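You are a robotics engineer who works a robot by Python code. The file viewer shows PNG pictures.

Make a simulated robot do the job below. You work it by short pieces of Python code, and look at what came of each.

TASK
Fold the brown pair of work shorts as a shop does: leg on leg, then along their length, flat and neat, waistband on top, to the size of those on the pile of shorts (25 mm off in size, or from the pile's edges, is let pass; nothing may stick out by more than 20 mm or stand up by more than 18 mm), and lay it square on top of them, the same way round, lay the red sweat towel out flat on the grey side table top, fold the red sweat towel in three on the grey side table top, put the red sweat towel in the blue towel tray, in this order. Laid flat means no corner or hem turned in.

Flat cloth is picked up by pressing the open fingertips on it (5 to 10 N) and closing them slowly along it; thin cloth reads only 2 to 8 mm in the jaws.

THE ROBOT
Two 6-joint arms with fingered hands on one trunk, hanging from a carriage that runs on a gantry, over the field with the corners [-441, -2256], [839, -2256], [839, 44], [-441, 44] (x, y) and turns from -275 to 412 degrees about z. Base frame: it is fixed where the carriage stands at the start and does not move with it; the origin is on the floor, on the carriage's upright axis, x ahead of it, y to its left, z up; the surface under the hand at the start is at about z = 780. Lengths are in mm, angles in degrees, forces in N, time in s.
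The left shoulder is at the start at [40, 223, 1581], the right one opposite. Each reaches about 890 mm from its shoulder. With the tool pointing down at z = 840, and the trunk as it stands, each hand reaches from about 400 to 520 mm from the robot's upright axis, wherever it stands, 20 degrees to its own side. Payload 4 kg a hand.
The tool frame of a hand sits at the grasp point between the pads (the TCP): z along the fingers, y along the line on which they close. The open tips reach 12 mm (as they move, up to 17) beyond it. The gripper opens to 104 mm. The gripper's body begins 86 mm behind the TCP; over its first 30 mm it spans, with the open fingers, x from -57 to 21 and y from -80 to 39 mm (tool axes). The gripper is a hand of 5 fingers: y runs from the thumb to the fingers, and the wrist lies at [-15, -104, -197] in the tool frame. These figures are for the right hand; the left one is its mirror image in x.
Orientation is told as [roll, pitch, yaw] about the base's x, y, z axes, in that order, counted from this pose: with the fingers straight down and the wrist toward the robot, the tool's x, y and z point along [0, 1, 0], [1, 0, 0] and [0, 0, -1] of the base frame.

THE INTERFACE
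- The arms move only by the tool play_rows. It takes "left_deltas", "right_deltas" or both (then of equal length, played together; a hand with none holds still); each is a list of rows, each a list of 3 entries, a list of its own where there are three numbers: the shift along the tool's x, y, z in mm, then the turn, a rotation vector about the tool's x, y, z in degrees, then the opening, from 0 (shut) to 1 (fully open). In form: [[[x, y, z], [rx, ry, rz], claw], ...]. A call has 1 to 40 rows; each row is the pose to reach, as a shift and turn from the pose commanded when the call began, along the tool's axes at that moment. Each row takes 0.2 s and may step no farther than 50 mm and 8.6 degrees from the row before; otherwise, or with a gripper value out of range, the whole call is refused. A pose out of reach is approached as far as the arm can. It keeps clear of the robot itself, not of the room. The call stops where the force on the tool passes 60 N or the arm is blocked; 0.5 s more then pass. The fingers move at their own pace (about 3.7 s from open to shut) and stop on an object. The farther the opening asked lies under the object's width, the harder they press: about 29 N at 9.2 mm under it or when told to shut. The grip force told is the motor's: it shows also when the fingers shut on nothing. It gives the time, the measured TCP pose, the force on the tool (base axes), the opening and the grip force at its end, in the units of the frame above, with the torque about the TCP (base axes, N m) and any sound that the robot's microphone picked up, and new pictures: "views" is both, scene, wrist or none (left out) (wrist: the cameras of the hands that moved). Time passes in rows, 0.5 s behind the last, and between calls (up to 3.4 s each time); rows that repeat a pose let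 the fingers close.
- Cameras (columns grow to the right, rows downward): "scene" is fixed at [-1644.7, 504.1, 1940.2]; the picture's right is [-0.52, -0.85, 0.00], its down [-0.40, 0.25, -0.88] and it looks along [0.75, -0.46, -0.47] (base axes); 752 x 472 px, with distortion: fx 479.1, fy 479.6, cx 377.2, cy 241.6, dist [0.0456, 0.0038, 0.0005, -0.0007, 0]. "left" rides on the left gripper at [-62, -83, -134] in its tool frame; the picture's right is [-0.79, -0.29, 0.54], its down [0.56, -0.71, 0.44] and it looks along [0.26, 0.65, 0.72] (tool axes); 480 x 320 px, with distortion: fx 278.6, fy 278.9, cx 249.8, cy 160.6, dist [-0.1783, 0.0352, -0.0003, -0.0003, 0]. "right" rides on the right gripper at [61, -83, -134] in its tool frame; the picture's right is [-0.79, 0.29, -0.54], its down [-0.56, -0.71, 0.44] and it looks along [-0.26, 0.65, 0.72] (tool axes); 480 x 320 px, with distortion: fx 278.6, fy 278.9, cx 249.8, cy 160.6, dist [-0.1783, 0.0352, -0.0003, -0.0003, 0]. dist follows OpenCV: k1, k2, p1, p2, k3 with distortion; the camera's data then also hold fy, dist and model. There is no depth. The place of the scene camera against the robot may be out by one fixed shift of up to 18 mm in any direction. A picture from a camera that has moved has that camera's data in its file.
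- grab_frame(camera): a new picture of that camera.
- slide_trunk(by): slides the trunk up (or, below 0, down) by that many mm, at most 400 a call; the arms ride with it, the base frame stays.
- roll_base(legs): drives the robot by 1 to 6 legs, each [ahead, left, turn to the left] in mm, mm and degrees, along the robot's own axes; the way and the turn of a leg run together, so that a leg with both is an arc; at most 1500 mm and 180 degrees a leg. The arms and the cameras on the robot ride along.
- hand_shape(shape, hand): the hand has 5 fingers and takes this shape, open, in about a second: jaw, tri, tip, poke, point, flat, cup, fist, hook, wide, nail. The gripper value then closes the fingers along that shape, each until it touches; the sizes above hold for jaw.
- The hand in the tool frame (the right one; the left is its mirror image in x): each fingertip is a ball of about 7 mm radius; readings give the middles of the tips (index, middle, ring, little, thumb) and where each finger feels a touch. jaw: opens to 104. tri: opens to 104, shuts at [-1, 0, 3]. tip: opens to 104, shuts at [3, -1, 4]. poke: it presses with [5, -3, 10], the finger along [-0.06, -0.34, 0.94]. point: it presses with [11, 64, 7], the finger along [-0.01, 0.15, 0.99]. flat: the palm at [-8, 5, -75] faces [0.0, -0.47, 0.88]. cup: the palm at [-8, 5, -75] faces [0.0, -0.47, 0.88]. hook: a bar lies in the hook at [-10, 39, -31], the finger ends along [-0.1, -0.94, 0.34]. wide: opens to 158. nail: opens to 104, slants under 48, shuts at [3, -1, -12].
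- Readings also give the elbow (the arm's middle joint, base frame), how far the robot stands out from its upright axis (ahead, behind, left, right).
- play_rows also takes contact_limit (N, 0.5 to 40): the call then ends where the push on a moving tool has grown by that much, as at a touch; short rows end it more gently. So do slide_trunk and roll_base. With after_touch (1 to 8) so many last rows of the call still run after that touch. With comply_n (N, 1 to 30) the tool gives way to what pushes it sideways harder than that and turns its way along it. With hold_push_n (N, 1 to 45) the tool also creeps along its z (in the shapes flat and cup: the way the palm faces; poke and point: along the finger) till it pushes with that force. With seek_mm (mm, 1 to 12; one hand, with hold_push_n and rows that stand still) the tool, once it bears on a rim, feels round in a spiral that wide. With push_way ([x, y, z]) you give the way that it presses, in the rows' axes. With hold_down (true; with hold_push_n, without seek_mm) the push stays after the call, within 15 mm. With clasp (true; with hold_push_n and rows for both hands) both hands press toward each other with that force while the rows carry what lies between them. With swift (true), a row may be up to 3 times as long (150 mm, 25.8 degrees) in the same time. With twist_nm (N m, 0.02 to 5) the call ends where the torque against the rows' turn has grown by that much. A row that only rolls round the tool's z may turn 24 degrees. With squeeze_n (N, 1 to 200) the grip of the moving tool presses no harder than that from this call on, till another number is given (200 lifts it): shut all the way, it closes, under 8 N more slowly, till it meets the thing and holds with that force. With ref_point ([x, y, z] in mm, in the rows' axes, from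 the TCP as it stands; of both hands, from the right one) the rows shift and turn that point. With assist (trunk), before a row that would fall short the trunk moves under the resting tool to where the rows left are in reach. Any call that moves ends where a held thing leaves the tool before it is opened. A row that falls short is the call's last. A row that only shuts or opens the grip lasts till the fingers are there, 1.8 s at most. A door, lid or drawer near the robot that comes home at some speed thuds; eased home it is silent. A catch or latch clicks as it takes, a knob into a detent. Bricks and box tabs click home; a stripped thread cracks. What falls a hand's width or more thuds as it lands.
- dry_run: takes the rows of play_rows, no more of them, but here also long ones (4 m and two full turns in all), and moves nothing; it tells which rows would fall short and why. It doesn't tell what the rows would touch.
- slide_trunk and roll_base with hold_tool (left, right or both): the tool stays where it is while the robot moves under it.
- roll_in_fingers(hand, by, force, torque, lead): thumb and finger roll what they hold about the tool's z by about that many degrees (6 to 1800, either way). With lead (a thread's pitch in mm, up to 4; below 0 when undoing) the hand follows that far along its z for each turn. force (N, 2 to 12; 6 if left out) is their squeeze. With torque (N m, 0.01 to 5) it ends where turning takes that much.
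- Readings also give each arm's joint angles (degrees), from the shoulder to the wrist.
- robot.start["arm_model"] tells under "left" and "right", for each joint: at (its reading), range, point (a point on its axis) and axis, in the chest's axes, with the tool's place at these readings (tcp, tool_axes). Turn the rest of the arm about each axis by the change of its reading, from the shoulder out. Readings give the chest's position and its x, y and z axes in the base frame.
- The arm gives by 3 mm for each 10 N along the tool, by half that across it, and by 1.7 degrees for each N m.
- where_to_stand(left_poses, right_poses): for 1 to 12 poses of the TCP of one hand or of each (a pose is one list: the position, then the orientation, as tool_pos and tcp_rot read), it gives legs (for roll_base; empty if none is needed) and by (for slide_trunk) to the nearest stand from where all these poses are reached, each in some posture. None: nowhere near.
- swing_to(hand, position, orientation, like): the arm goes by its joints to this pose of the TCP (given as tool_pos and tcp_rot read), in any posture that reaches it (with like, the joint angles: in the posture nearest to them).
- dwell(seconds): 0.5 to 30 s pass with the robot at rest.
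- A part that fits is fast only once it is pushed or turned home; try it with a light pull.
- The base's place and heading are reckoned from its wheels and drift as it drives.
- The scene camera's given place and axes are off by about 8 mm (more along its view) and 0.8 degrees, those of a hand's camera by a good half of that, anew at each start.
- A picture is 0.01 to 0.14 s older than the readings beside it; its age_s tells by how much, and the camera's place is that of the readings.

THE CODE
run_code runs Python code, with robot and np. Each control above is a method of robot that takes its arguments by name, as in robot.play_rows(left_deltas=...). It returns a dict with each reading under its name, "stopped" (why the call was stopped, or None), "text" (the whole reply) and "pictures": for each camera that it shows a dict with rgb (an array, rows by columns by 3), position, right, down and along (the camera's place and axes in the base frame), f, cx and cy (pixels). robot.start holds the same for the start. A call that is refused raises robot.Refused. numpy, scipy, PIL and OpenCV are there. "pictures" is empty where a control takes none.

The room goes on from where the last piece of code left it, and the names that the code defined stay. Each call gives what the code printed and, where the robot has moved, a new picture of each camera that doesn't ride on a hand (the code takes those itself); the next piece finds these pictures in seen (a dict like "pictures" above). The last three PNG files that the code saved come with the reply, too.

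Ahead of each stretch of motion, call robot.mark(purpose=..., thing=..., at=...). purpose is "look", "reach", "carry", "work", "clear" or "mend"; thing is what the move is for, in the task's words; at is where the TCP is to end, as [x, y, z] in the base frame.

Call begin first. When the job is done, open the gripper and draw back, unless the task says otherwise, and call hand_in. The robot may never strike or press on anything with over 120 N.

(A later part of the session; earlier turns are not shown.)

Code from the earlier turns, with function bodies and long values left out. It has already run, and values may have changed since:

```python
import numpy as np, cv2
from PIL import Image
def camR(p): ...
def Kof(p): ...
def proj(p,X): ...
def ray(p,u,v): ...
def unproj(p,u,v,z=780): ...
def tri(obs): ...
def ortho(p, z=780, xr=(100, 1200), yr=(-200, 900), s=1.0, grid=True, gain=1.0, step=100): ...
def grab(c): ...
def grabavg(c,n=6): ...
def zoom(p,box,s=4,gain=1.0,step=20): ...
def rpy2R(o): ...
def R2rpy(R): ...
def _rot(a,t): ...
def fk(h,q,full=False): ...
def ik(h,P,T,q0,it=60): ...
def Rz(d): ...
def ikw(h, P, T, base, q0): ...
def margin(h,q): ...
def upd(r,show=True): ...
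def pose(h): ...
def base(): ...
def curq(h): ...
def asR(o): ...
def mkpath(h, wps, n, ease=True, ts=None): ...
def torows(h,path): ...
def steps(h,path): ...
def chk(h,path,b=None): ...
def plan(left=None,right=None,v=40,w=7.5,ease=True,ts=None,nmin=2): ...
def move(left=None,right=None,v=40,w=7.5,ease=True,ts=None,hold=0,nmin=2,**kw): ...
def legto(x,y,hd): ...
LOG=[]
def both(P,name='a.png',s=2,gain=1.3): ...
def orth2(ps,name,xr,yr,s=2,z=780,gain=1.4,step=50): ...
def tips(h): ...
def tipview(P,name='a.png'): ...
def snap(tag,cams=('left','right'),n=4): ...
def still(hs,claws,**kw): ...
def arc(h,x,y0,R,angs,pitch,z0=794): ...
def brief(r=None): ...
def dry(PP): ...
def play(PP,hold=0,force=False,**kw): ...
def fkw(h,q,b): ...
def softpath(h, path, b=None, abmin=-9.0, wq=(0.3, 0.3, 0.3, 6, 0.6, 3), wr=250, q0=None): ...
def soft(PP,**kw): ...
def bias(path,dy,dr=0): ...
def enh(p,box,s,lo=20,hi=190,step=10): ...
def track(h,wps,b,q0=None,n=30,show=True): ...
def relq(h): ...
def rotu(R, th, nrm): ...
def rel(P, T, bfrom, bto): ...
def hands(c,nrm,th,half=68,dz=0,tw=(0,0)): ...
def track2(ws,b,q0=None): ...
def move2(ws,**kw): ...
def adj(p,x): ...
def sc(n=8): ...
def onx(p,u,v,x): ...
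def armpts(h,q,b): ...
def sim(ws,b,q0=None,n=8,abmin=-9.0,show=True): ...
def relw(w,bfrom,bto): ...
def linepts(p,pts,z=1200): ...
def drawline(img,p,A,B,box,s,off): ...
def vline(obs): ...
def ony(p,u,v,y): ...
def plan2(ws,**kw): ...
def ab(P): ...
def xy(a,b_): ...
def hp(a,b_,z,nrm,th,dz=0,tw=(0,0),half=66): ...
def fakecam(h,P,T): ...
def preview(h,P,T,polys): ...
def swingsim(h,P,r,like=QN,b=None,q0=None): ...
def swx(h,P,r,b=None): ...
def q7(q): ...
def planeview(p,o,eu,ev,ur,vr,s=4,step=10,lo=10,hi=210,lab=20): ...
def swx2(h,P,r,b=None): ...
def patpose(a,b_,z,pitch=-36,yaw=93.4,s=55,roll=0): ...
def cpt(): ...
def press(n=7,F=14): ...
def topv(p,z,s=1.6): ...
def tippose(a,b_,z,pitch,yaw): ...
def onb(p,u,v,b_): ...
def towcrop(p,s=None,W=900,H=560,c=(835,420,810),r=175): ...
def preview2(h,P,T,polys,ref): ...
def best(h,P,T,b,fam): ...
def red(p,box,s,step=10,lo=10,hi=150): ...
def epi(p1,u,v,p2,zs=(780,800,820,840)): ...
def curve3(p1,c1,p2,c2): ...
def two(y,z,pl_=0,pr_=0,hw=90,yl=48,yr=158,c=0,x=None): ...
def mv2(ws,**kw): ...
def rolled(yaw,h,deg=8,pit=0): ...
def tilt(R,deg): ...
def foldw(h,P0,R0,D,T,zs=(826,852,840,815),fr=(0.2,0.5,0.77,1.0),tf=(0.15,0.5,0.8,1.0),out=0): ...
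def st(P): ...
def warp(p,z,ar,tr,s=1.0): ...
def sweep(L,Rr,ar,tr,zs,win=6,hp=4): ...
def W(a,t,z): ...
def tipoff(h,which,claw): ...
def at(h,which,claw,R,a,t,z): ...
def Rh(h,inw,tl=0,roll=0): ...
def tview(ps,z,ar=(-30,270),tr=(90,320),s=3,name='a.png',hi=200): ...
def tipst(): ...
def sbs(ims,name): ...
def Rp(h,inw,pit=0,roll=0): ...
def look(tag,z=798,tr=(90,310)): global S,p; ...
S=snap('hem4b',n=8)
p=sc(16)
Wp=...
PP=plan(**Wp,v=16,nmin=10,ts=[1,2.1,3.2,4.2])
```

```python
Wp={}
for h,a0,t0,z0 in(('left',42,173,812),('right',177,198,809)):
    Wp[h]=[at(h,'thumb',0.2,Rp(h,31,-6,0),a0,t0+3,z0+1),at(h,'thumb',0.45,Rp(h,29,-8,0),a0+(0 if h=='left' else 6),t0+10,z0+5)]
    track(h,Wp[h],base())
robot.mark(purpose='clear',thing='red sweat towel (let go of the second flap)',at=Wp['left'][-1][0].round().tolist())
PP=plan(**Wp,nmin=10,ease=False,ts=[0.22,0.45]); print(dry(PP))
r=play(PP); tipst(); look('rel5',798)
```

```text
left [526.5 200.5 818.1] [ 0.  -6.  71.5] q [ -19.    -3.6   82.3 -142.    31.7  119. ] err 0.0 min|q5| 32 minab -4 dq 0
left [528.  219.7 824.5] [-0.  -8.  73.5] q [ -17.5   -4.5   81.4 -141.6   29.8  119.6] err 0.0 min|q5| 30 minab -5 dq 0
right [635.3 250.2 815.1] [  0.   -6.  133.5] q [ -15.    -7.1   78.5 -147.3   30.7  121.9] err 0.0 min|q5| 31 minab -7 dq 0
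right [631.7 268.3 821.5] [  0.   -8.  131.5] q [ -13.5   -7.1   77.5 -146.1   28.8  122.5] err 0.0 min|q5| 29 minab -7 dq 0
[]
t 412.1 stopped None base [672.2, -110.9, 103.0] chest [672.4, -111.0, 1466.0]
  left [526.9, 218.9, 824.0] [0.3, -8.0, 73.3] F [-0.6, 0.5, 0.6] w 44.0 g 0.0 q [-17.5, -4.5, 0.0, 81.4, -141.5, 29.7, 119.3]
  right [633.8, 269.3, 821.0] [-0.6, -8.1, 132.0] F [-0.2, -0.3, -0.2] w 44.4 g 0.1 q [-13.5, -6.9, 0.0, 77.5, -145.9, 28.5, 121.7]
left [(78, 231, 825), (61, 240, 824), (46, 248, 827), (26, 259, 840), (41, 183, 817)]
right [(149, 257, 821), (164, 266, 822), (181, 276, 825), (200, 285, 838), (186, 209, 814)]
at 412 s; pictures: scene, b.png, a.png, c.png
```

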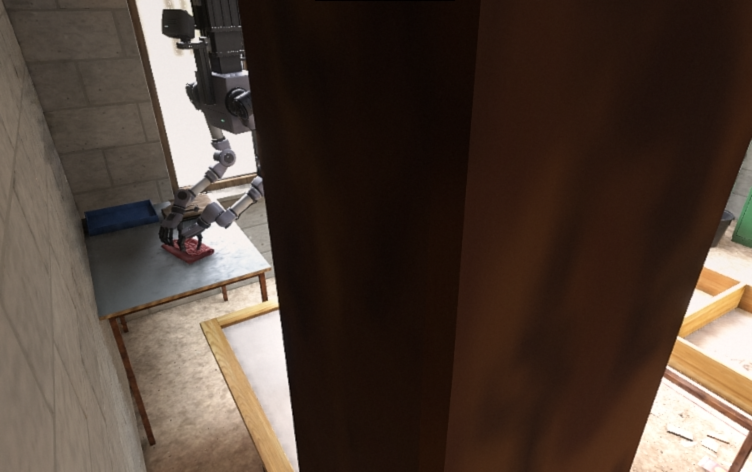

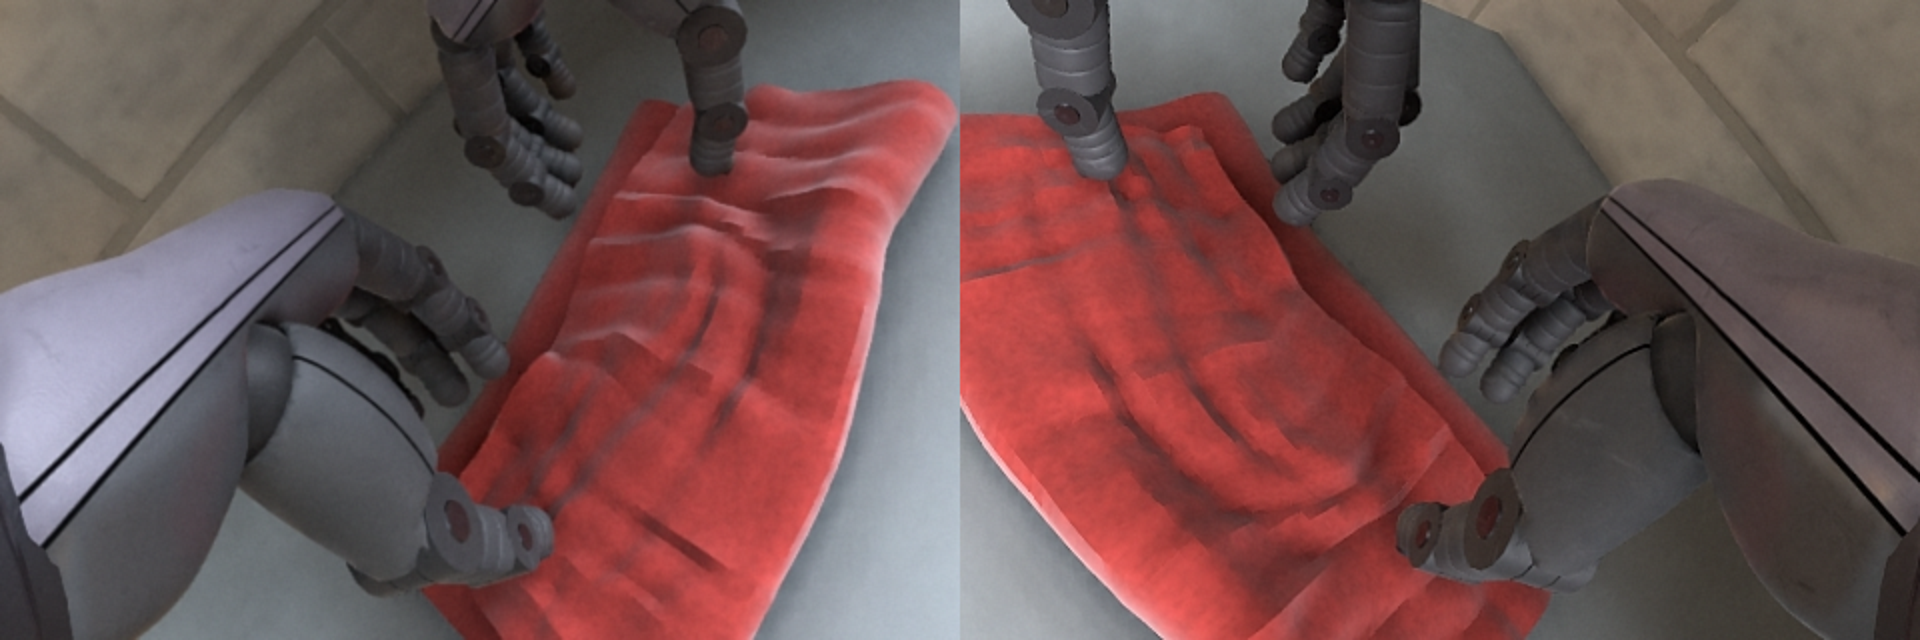

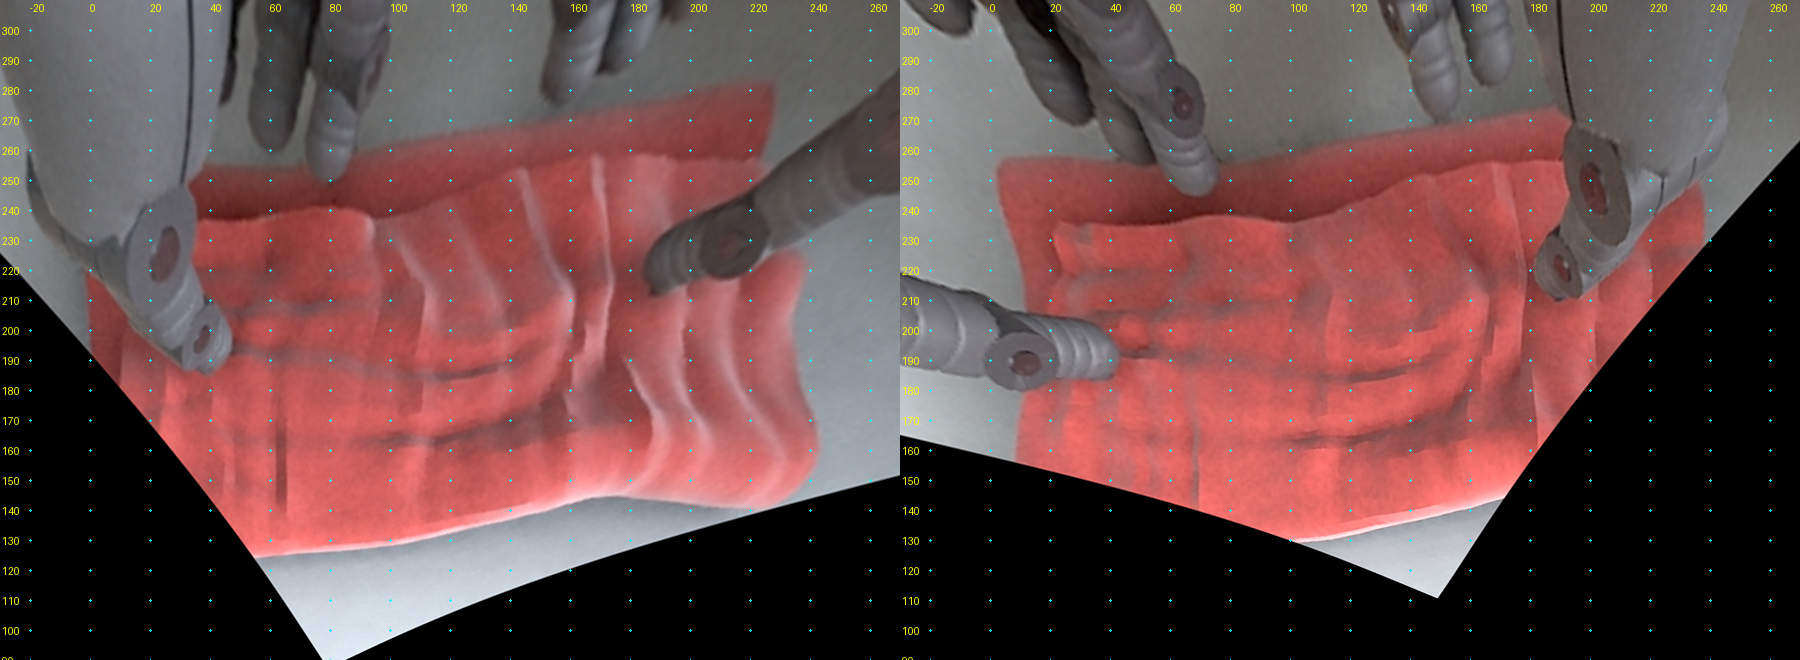

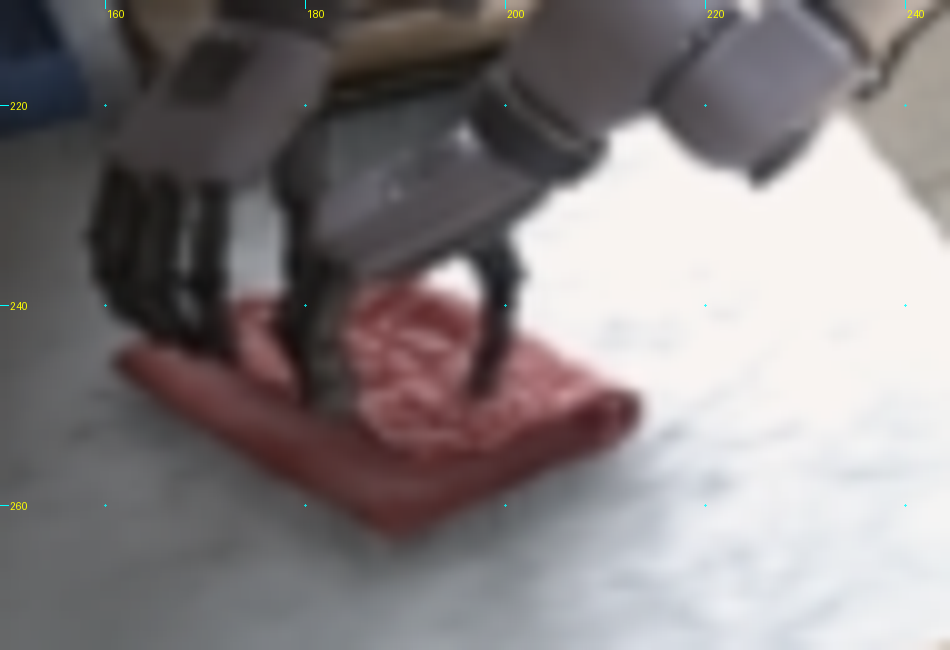

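```python
Wp={'left':[(W(40,200,850),Rp('left',31,-5,0),0.45),(W(15,150,900),Rp('left',34,-2,0),0.45)],
    'right':[(W(190,220,848),Rp('right',31,-5,0),0.45),(W(225,165,900),Rp('right',34,-2,0),0.45)]}
for h in Wp: track(h,Wp[h],base())
robot.mark(purpose='clear',thing='red sweat towel (folded in three)',at=Wp['left'][-1][0].round().tolist())
PP=plan(**Wp,v=24,nmin=5); print(dry(PP))
r=play(PP)
S=snap('pack1',n=8); p=sc(16); L,Rr=S['left'],S['right']
Image.fromarray(np.hstack([L['rgb'],Rr['rgb']])).resize((1920,640),Image.BICUBIC).save('b.png')
tview([L,Rr],790,tr=(90,320),hi=220)
red(p,(155,225,222,270),16,5,20,200).save('c.png')
```

```text
left [513.8 206.9 850. ] [ 0.  -5.  71.5] q [ -19.2   -1.8   90.6 -148.    39.   128. ] err 0.0 min|q5| 30 minab -4 dq 0
left [500.2 152.7 900. ] [ 0.  -2.  68.5] q [ -27.3    3.4  107.7 -149.8   49.6  134.5] err 0.0 min|q5| 39 minab -2 dq 1
right [655.9 258.9 848. ] [  0.   -5.  133.5] q [ -16.3   -4.3   88.1 -151.6   38.7  129.9] err 0.0 min|q5| 29 minab -7 dq 0
right [702.  212.8 900. ] [ -0.   -2.  136.5] q [ -25.4    1.7  106.7 -152.    50.3  135.6] err 0.0 min|q5| 39 minab -4 dq 1
[]
t 414.0 stopped None base [672.2, -110.9, 103.0] chest [672.2, -110.9, 1465.9]
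  left [499.3, 153.1, 900.1] [0.0, -2.1, 68.6] F [-0.4, 0.8, 0.4] w 45.2 g 0.0 q [-27.3, 3.4, 0.0, 107.7, -149.8, 49.5, 134.5]
  right [701.6, 212.3, 899.7] [0.3, -2.3, 136.2] F [-0.7, -0.3, -0.3] w 46.0 g 0.0 q [-25.6, 1.9, 0.0, 106.7, -151.4, 49.8, 135.7]
at 414 s; pictures: scene, b.png, a.png, c.png
```

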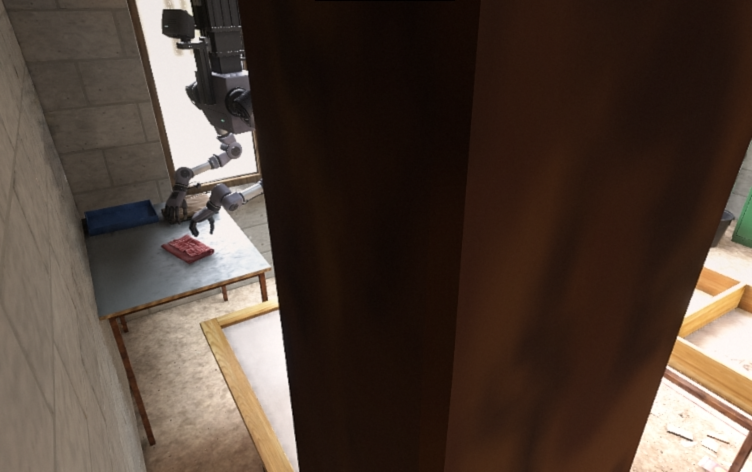

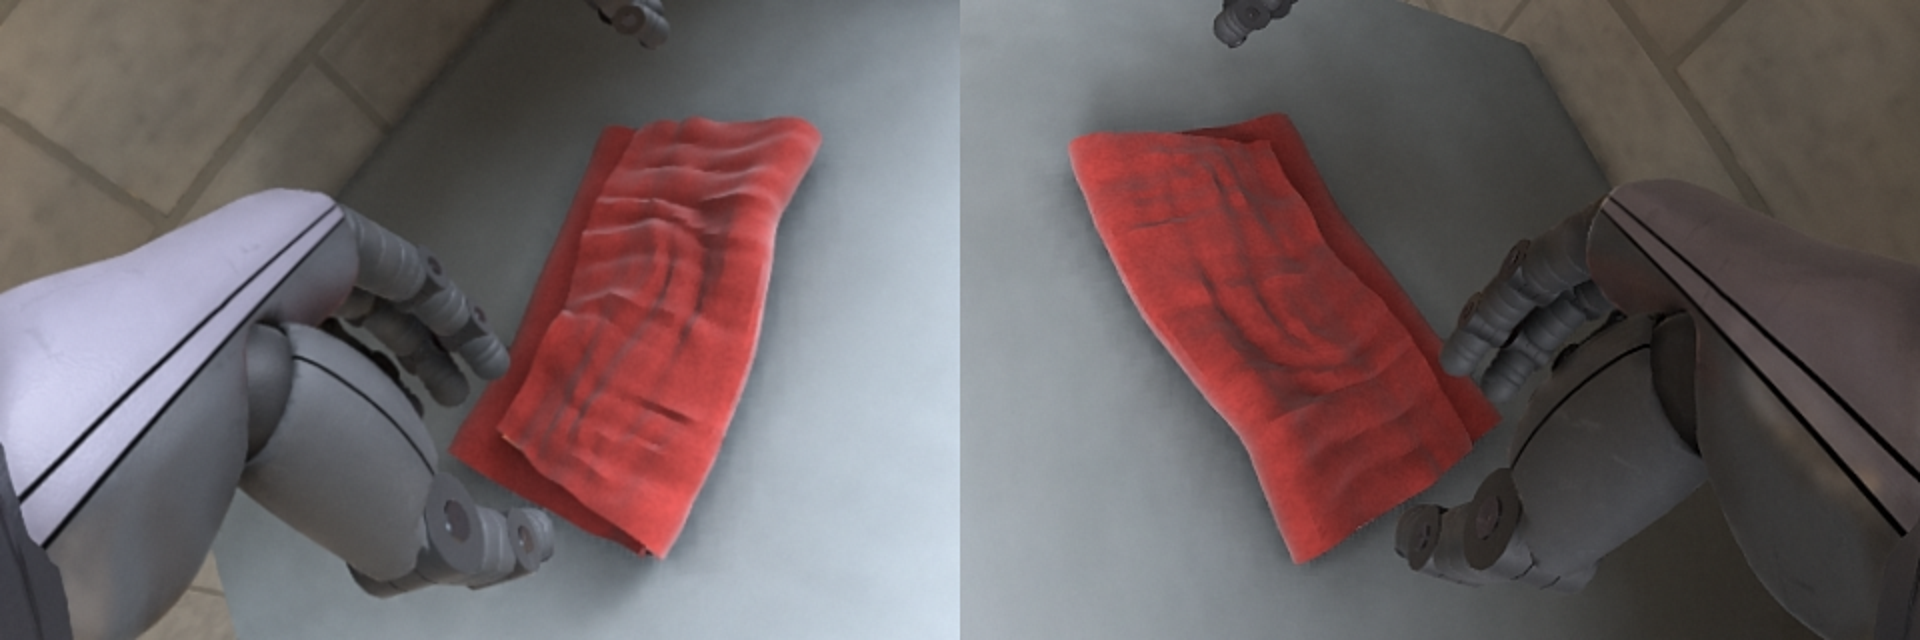

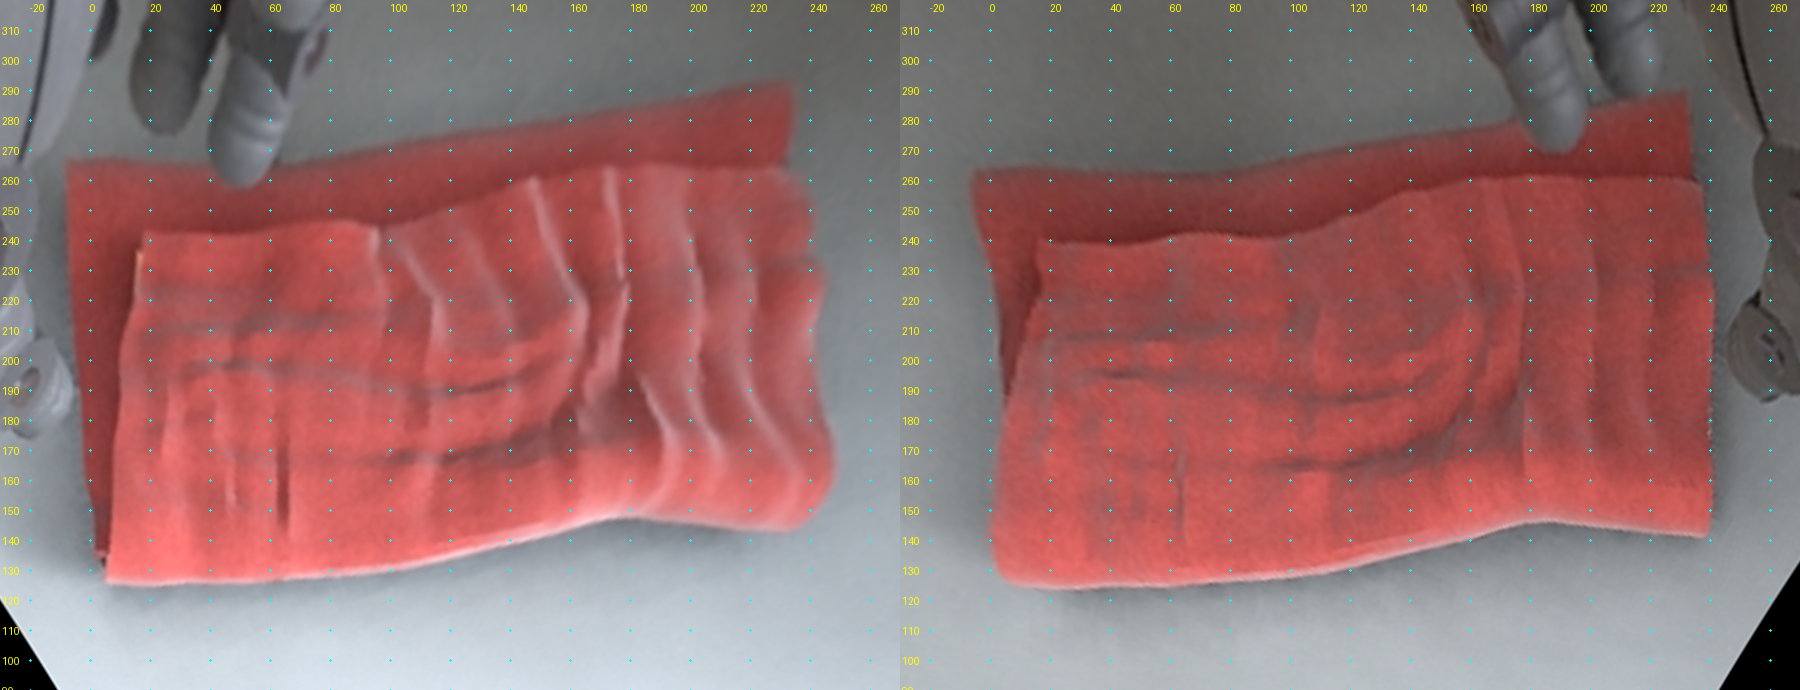

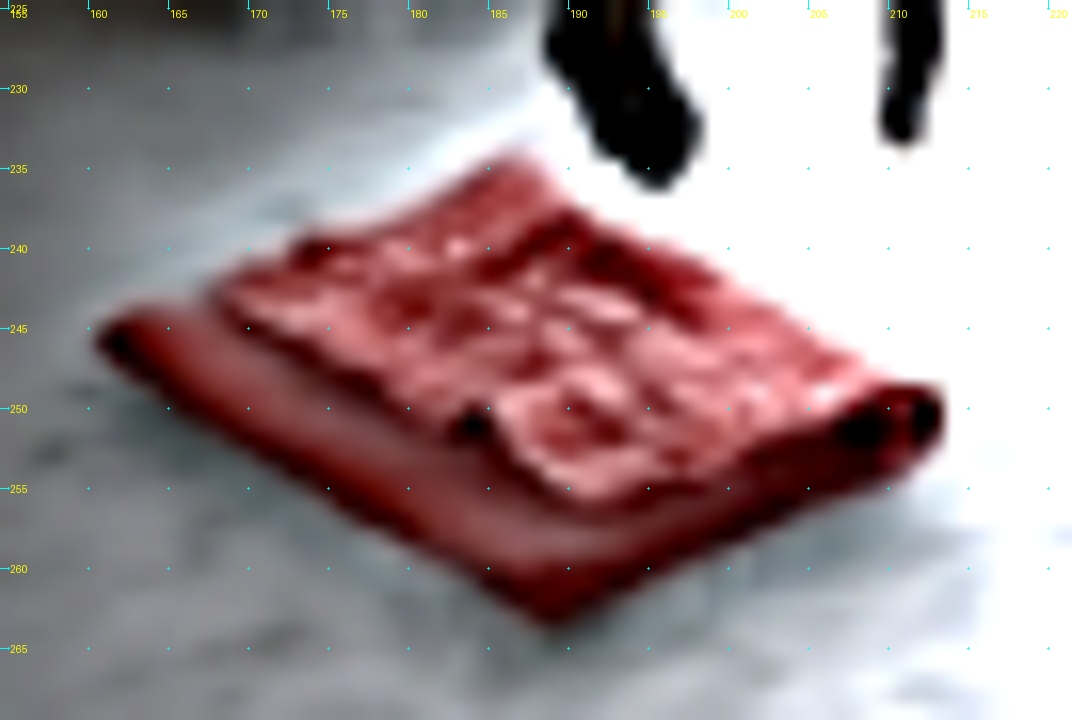

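```python
am=robot.start['arm_model']['left']; print([ (j['range']) for j in am['joints']] if 'joints' in am else am)
orth2([p],'a.png',(950,1340),(230,680),s=2,z=818)
zoom(p,(75,190,175,245),10,1.4,10).save('b.png')
print([ (t_,i) for i,t_ in enumerate([q.get('tag') for q in LOG])][:80])
```

```text
{'at': [-31.08, 14.08, 0.0, 115.63, 7.1, -47.15, 8.24], 'range': [[-66.0, 170.0], [-23.0, 147.0], [0.0, 0.0], [2.0, 144.0], [-164.0, 164.0], [-115.0, 115.0], [-172.0, 172.0]], 'point': [[40.0, 152.3, 0.0], [40.0, 223.0, 0.0], [-11.7, 248.1, -85.7], [-106.4, 306.7, -301.5], [-11.1, 302.9, -341.4], [203.8, 342.8, -358.3], [236.9, 342.8, -402.2]], 'axis': [[0.0, -1.0, 0.0], [0.8565, 0.0, -0.5162], [0.0, 0.0, 0.0], [-0.1256, -0.97, -0.2084], [-0.9888, 0.1052, 0.106], [-0.1146, -0.9896, -0.0865], [-0.6022, -0.0001, 0.7984]], 'slides': [False, False, False, False, False, False, False], 'tcp': [308.3, 327.8, -555.5], 'tool_axes': [[0.0001, 1.0, 0.0002], [1.0, -0.0001, 0.0004], [0.0004, 0.0002, -1.0]]}
[('p1', 0), ('p2', 1), ('p2', 2), ('p2', 3), ('p3', 4), ('p3', 5), ('p4', 6), ('p4', 7), ('p5', 8), ('p5', 9), ('p6', 10), ('p6', 11), ('s6', 12), ('p7', 13), ('p7', 14), ('p7', 15), ('p8', 16), ('p8', 17), ('p8', 18), ('p9', 19), ('p9', 20), ('p9', 21), ('s9', 22), ('p10', 23), ('p10', 24), ('p10', 25), ('p11', 26), ('p11', 27), ('p12', 28), ('p12', 29), ('p12', 30), ('p13', 31), ('p13', 32), ('p14', 33), ('p14', 34), ('p15', 35), ('p15', 36), ('p15', 37), ('p16', 38), ('p16', 39), ('p16', 40), ('p17', 41), ('p17', 42), ('p18', 43), ('p18', 44), ('p19', 45), ('p19', 46), ('p19', 47), ('p20', 48), ('p20', 49), ('p21', 50), ('p21', 51), ('p21', 52), ('p22', 53), ('p22', 54), ('p23', 55), ('p23', 56), ('p24', 57), ('p24', 58), ('p24', 59), ('s24', 60), ('p25', 61), ('p25', 62), ('p27',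 63), ('p27', 64), ('p27', 65), ('p27', 66), ('p29', 67), ('p29', 68), ('p31', 69), ('p31', 70), ('p32', 71), ('p32', 72), ('p34', 73), ('p34', 74), ('p35', 75), ('p35', 76), ('p36', 77), ('p36', 78), ('p36', 79)]
at 414 s; pictures: a.png, b.png
```

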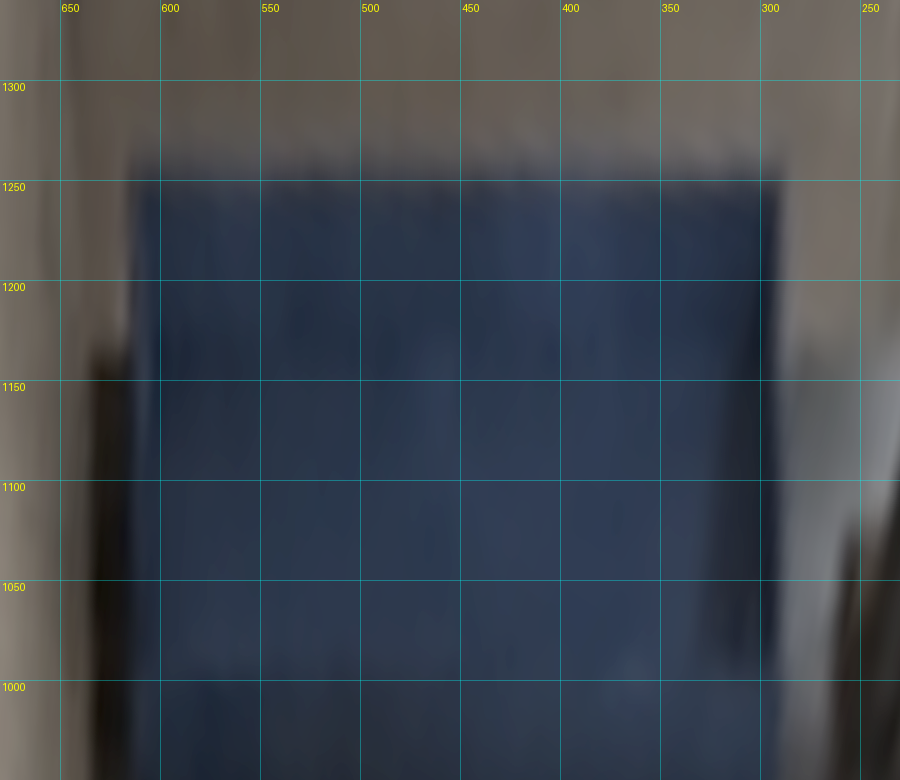

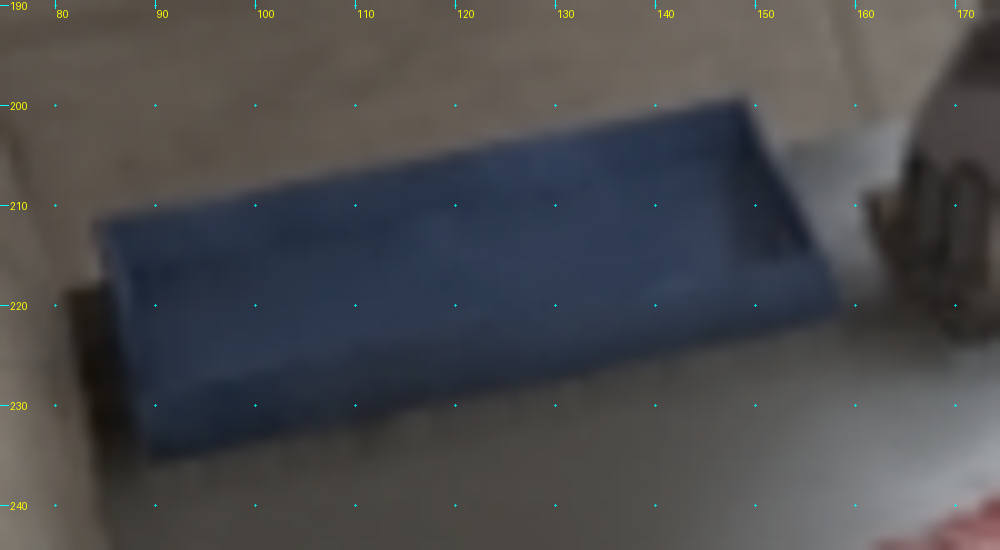

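```python
G=np.array([[x,y,818] for x in np.linspace(1008,1270,6) for y in np.linspace(294,620,6)],float)
sc_=[]
for i,q in enumerate(LOG):
    if q.get('cam')=='scene': continue
    d=(G-np.array(q['position']))@np.array(q['along']); 
    c=(G-np.array(q['position'])); xr=c@np.array(q['right'])/d; yr=c@np.array(q['down'])/d
    ok=(d>0)&(abs(xr)<1.0)&(abs(yr)<0.65)
    uv=proj(q,G); ok&=(uv[:,0]>0)&(uv[:,0]<480)&(uv[:,1]>0)&(uv[:,1]<320)
    if ok.sum()>8:
        px=q['rgb'][uv[ok,1].astype(int),uv[ok,0].astype(int)].astype(int); blue=((px[:,2]-px[:,0])>15).sum()
        sc_.append((blue,ok.sum(),i,q['tag'],q['cam']))
sc_.sort(reverse=True); print(sc_[:14])
top=[LOG[s[2]] for s in sc_[:4]]
orth2(top[:2],'a.png',(960,1330),(240,670),s=2,z=818,gain=1.8); orth2(top[2:4],'b.png',(960,1330),(240,670),s=2,z=818,gain=1.8)
```

```text
[(np.int64(25), np.int64(36), 46, 'p19', 'right'), (np.int64(24), np.int64(36), 49, 'p20', 'right'), (np.int64(24), np.int64(36), 44, 'p18', 'right'), (np.int64(24), np.int64(36), 42, 'p17', 'right'), (np.int64(23), np.int64(36), 140, 'p74', 'left'), (np.int64(23), np.int64(36), 138, 'p74', 'left'), (np.int64(22), np.int64(36), 110, 'p60', 'left'), (np.int64(22), np.int64(36), 108, 'p59', 'left'), (np.int64(22), np.int64(36), 104, 'p57', 'left'), (np.int64(22), np.int64(36), 91, 'p50', 'left'), (np.int64(22), np.int64(36), 89, 'p41', 'left'), (np.int64(22), np.int64(36), 85, 'p39', 'left'), (np.int64(21), np.int64(36), 106, 'p58', 'left'), (np.int64(21), np.int64(35), 43, 'p18', 'left')]
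at 414 s; pictures: a.png, b.png
```

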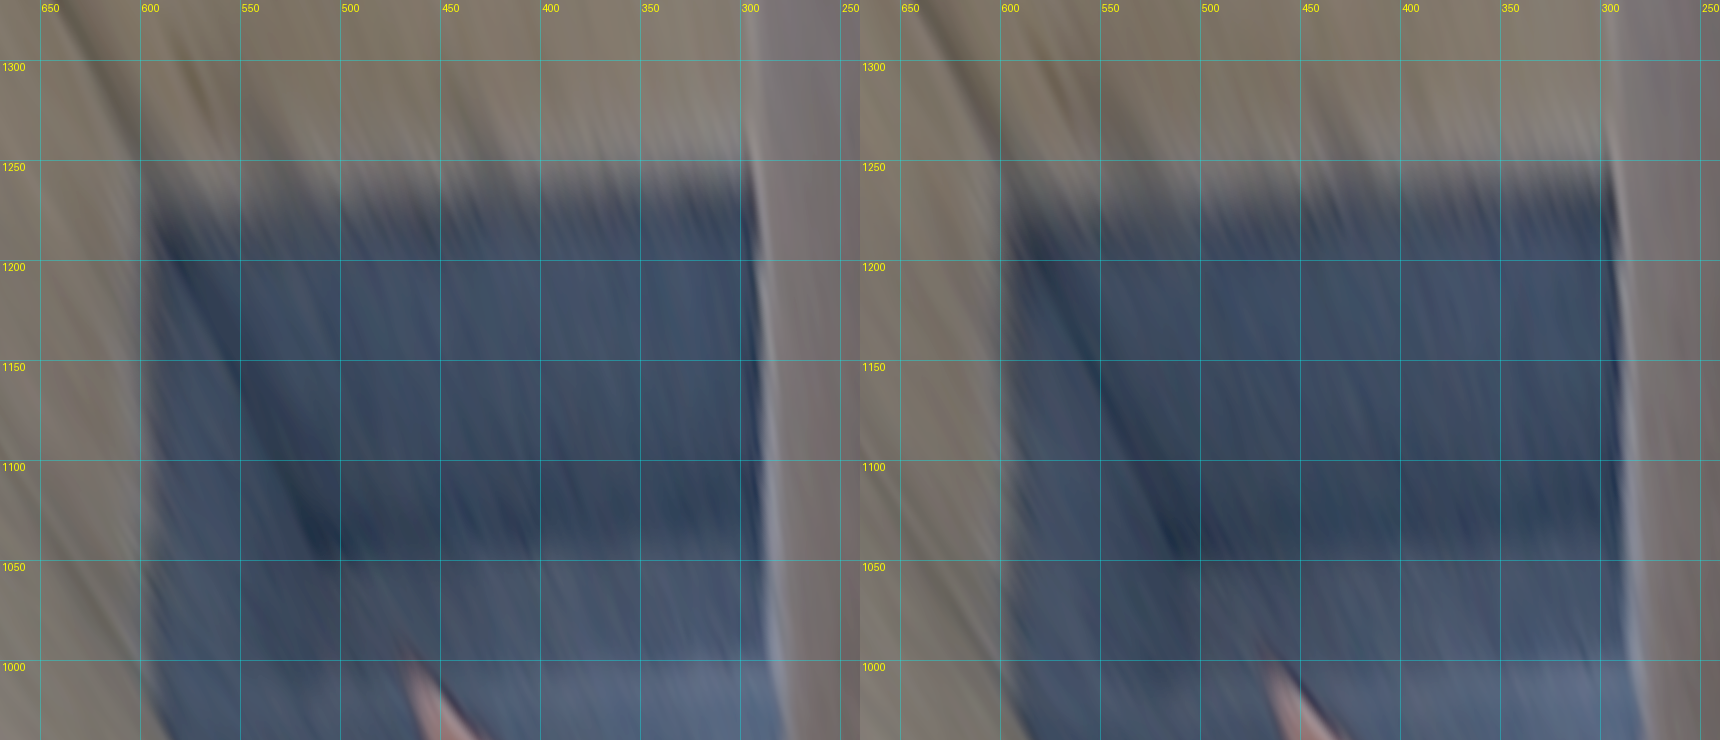

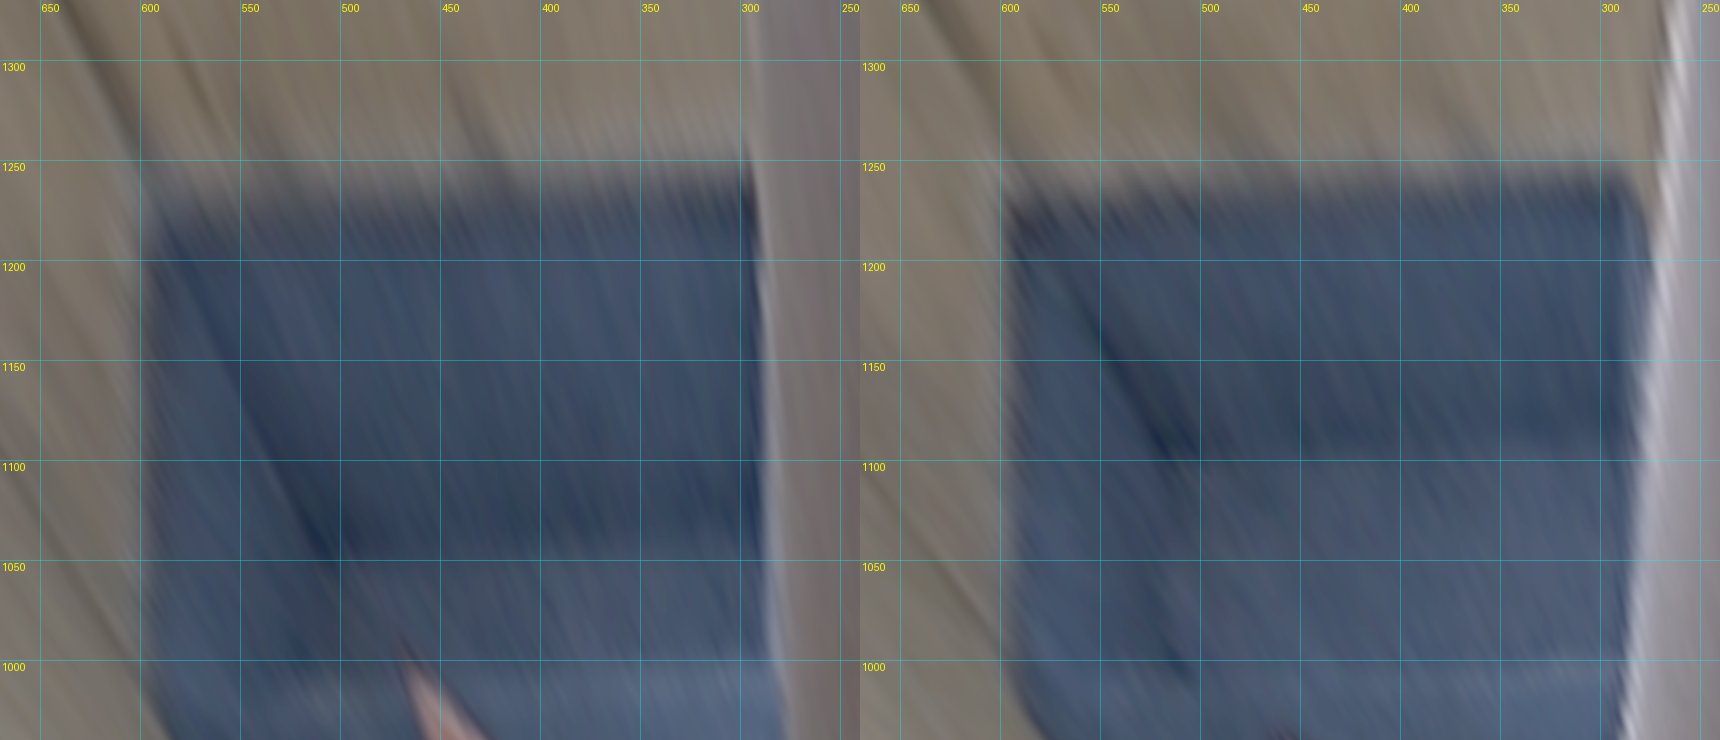

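```python
for i in (140,110,91,85): print(i,LOG[i]['position'])
orth2([LOG[140],LOG[110]],'a.png',(960,1330),(240,670),s=2,z=818,gain=1.8); orth2([LOG[91],LOG[85]],'b.png',(960,1330),(240,670),s=2,z=818,gain=1.8)
sbs([zoom(LOG[140],(0,0,480,320),2,1.8,40),zoom(LOG[110],(0,0,480,320),2,1.8,40)],'c.png')
```

```text
140 [ 566.9  225.4 1360.6]
110 [624.8 106.  986.5]
91 [ 894.7  118.1 1109.5]
85 [894.7 118.2 980.1]
at 414 s; pictures: a.png, b.png, c.png
```

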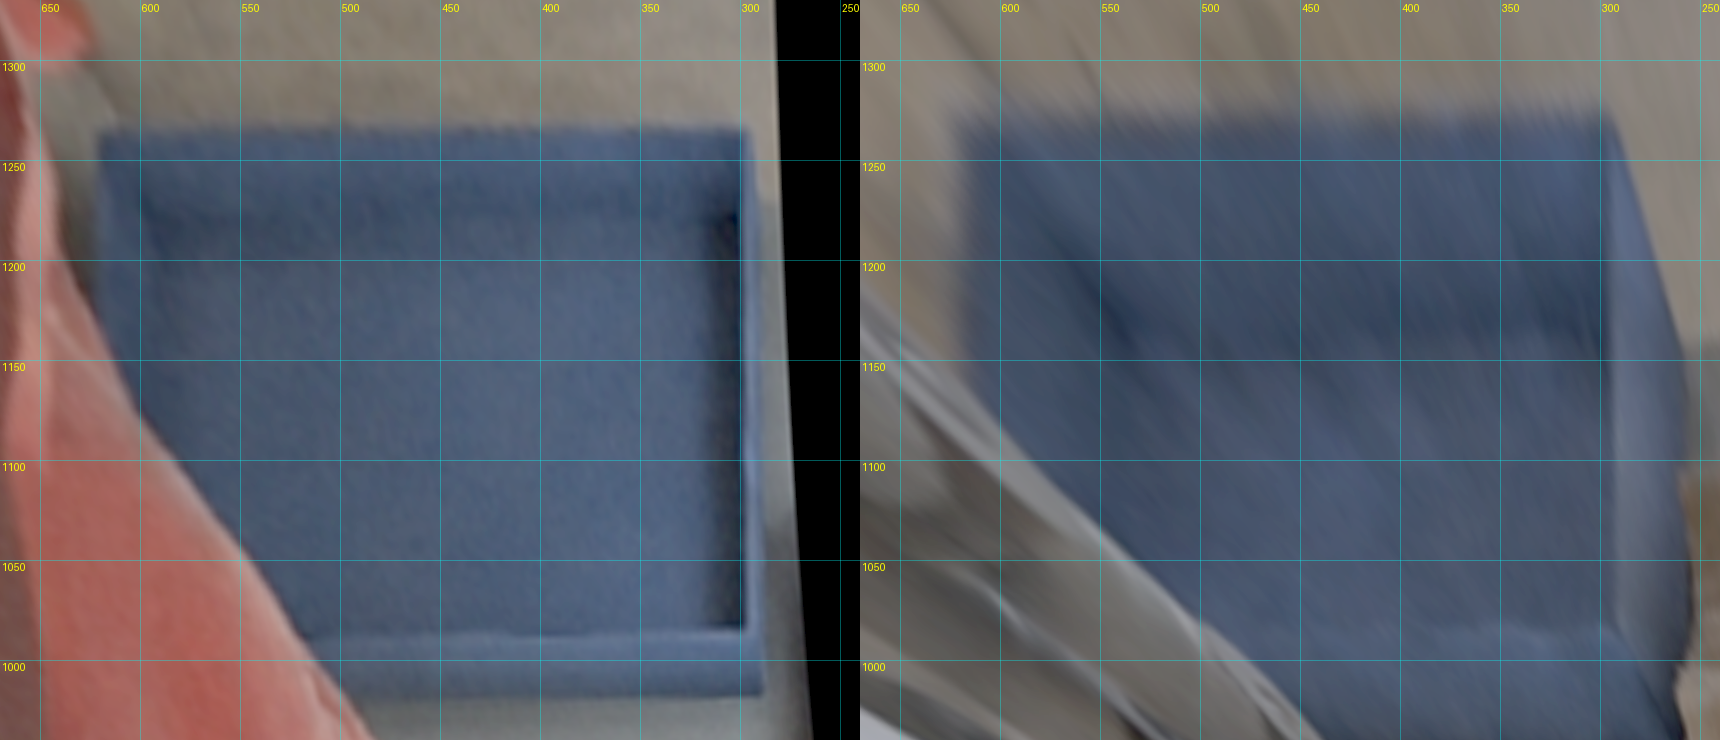

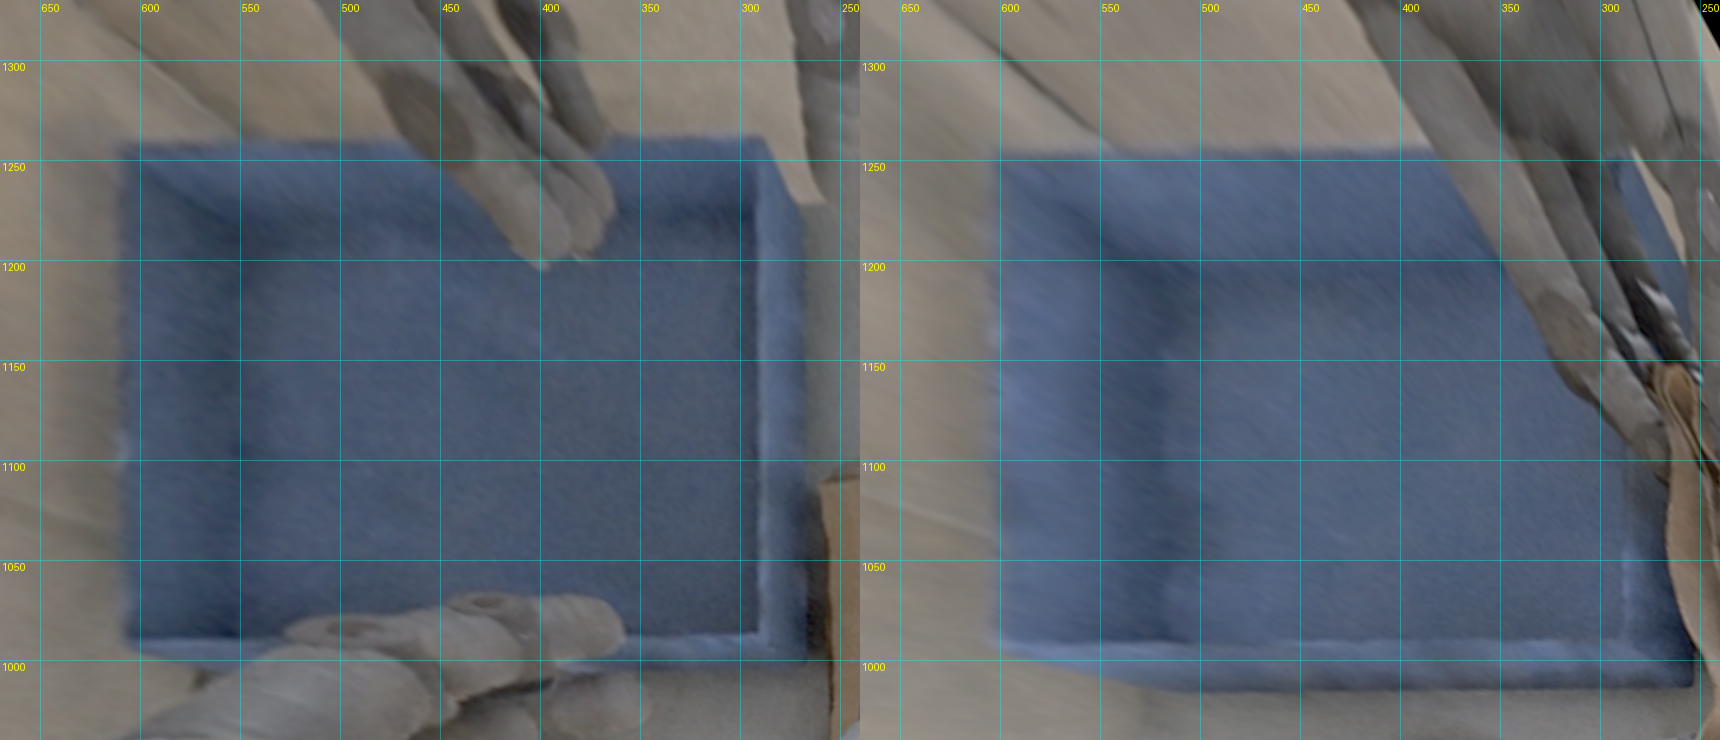

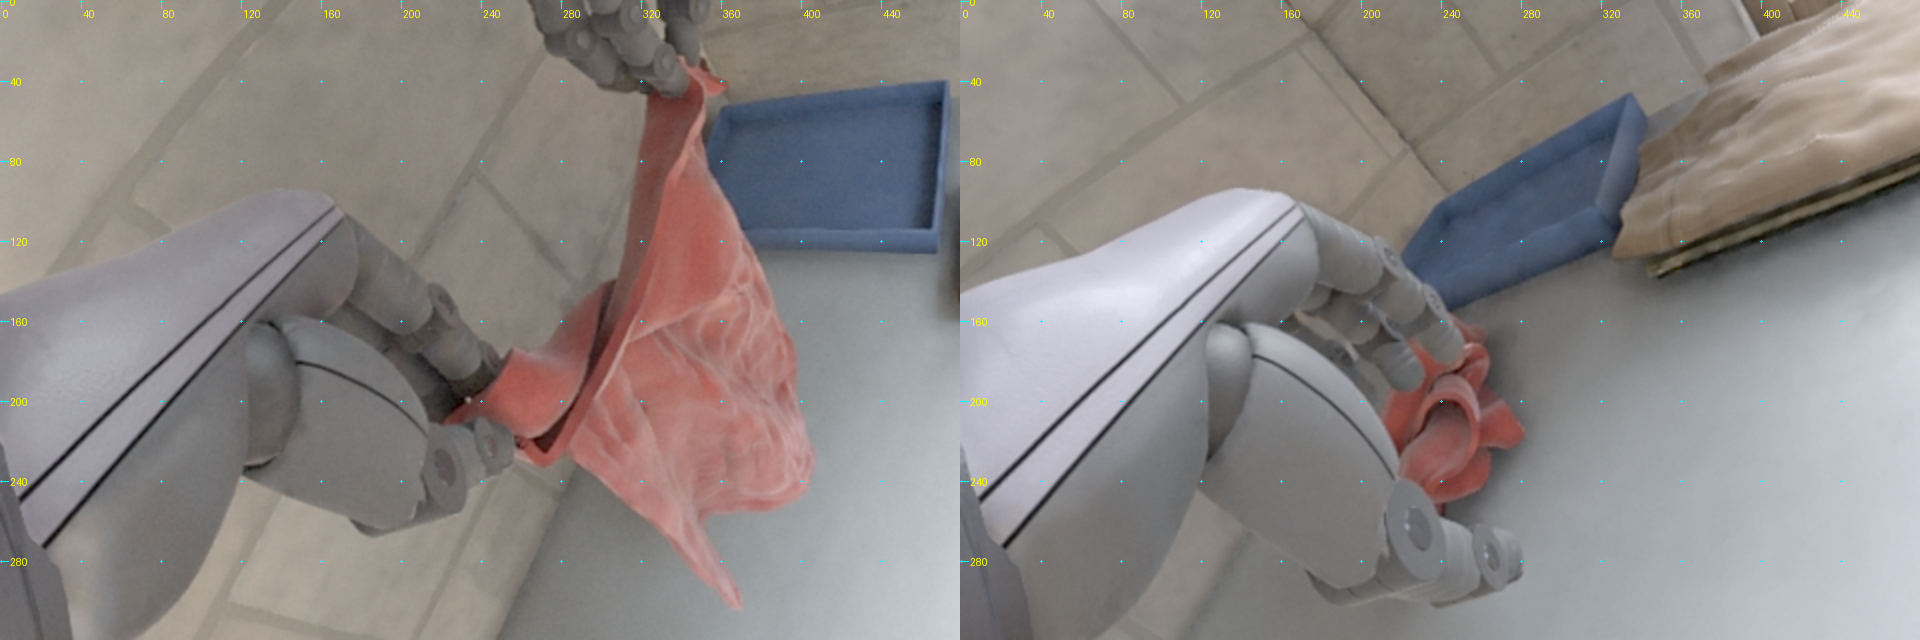

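```python
TC=np.array([1137,457.])
def tp(phi,e_,n_,z):
    n=np.array([np.cos(np.radians(phi)),np.sin(np.radians(phi))]); e=np.array([n[1],-n[0]]); return np.r_[TC+e_*e+n_*n,z]
def trial(phi,hd,cz,yl,yr,pl=-8,pr=-4,bx=837,by=42):
    b=(bx,by,hd,cz); out=[]
    for h,e_,yw,pt,dn in(('left',-75,yl,pl,-4),('right',70,yr,pr,4)):
        for n_,z in((58,960),(58,895),(20,862),(-48,805)):
            q=best(h,tp(phi,e_,n_+dn,z),rolled(yw,h,0,pt),b,1)
            out.append(None if q is None else q.round().astype(int).tolist())
    return out
for phi,hd,cz,yl,yr in [(14,56,1466,-15,88),(14,56,1400,-15,88),(14,58,1400,-15,86),(14,56,1360,-15,88)]:
    print(phi,hd,cz,yl,yr); o=trial(phi,hd,cz,yl,yr); print('  L',o[:4]); print('  R',o[4:])
```

```text
14 56 1466 -15 88
  L [[39, -4, 34, -136, 62, 94], None, None, None]
  R [[7, 3, 88, -153, 61, 143], [7, 2, 75, -150, 49, 135], [3, -1, 73, -151, 44, 132], [-1, -7, 65, -151, 32, 125]]
14 56 1400 -15 88
  L [[36, -5, 51, -140, 73, 104], [38, -4, 35, -136, 62, 94], [32, -2, 39, -134, 62, 91], [24, 2, 42, -128, 61, 84]]
  R [[9, 4, 99, -155, 72, 148], [7, 3, 88, -154, 61, 143], [2, -1, 88, -156, 56, 140], [-5, -8, 83, -159, 45, 135]]
14 58 1400 -15 86
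  L [[38, -7, 48, -142, 72, 103], [41, -6, 30, -137, 61, 92], [34, -4, 36, -135, 62, 89], [25, 0, 39, -129, 61, 82]]
  R [[7, 6, 101, -156, 71, 153], [5, 5, 90, -154, 60, 147], [1, 1, 90, -157, 55, 145], [-6, -6, 85, -161, 44, 140]]
14 56 1360 -15 88
  L [[37, -5, 58, -142, 78, 109], [37, -5, 46, -139, 69, 101], [30, -2, 51, -137, 69, 98], [21, 2, 54, -131, 67, 92]]
  R [[11, 4, 104, -156, 79, 151], [8, 3, 95, -155, 68, 146], [2, -1, 95, -158, 63, 144], [-6, -8, 92, -162, 53, 138]]
at 414 s; pictures: none, as the robot has not moved
```

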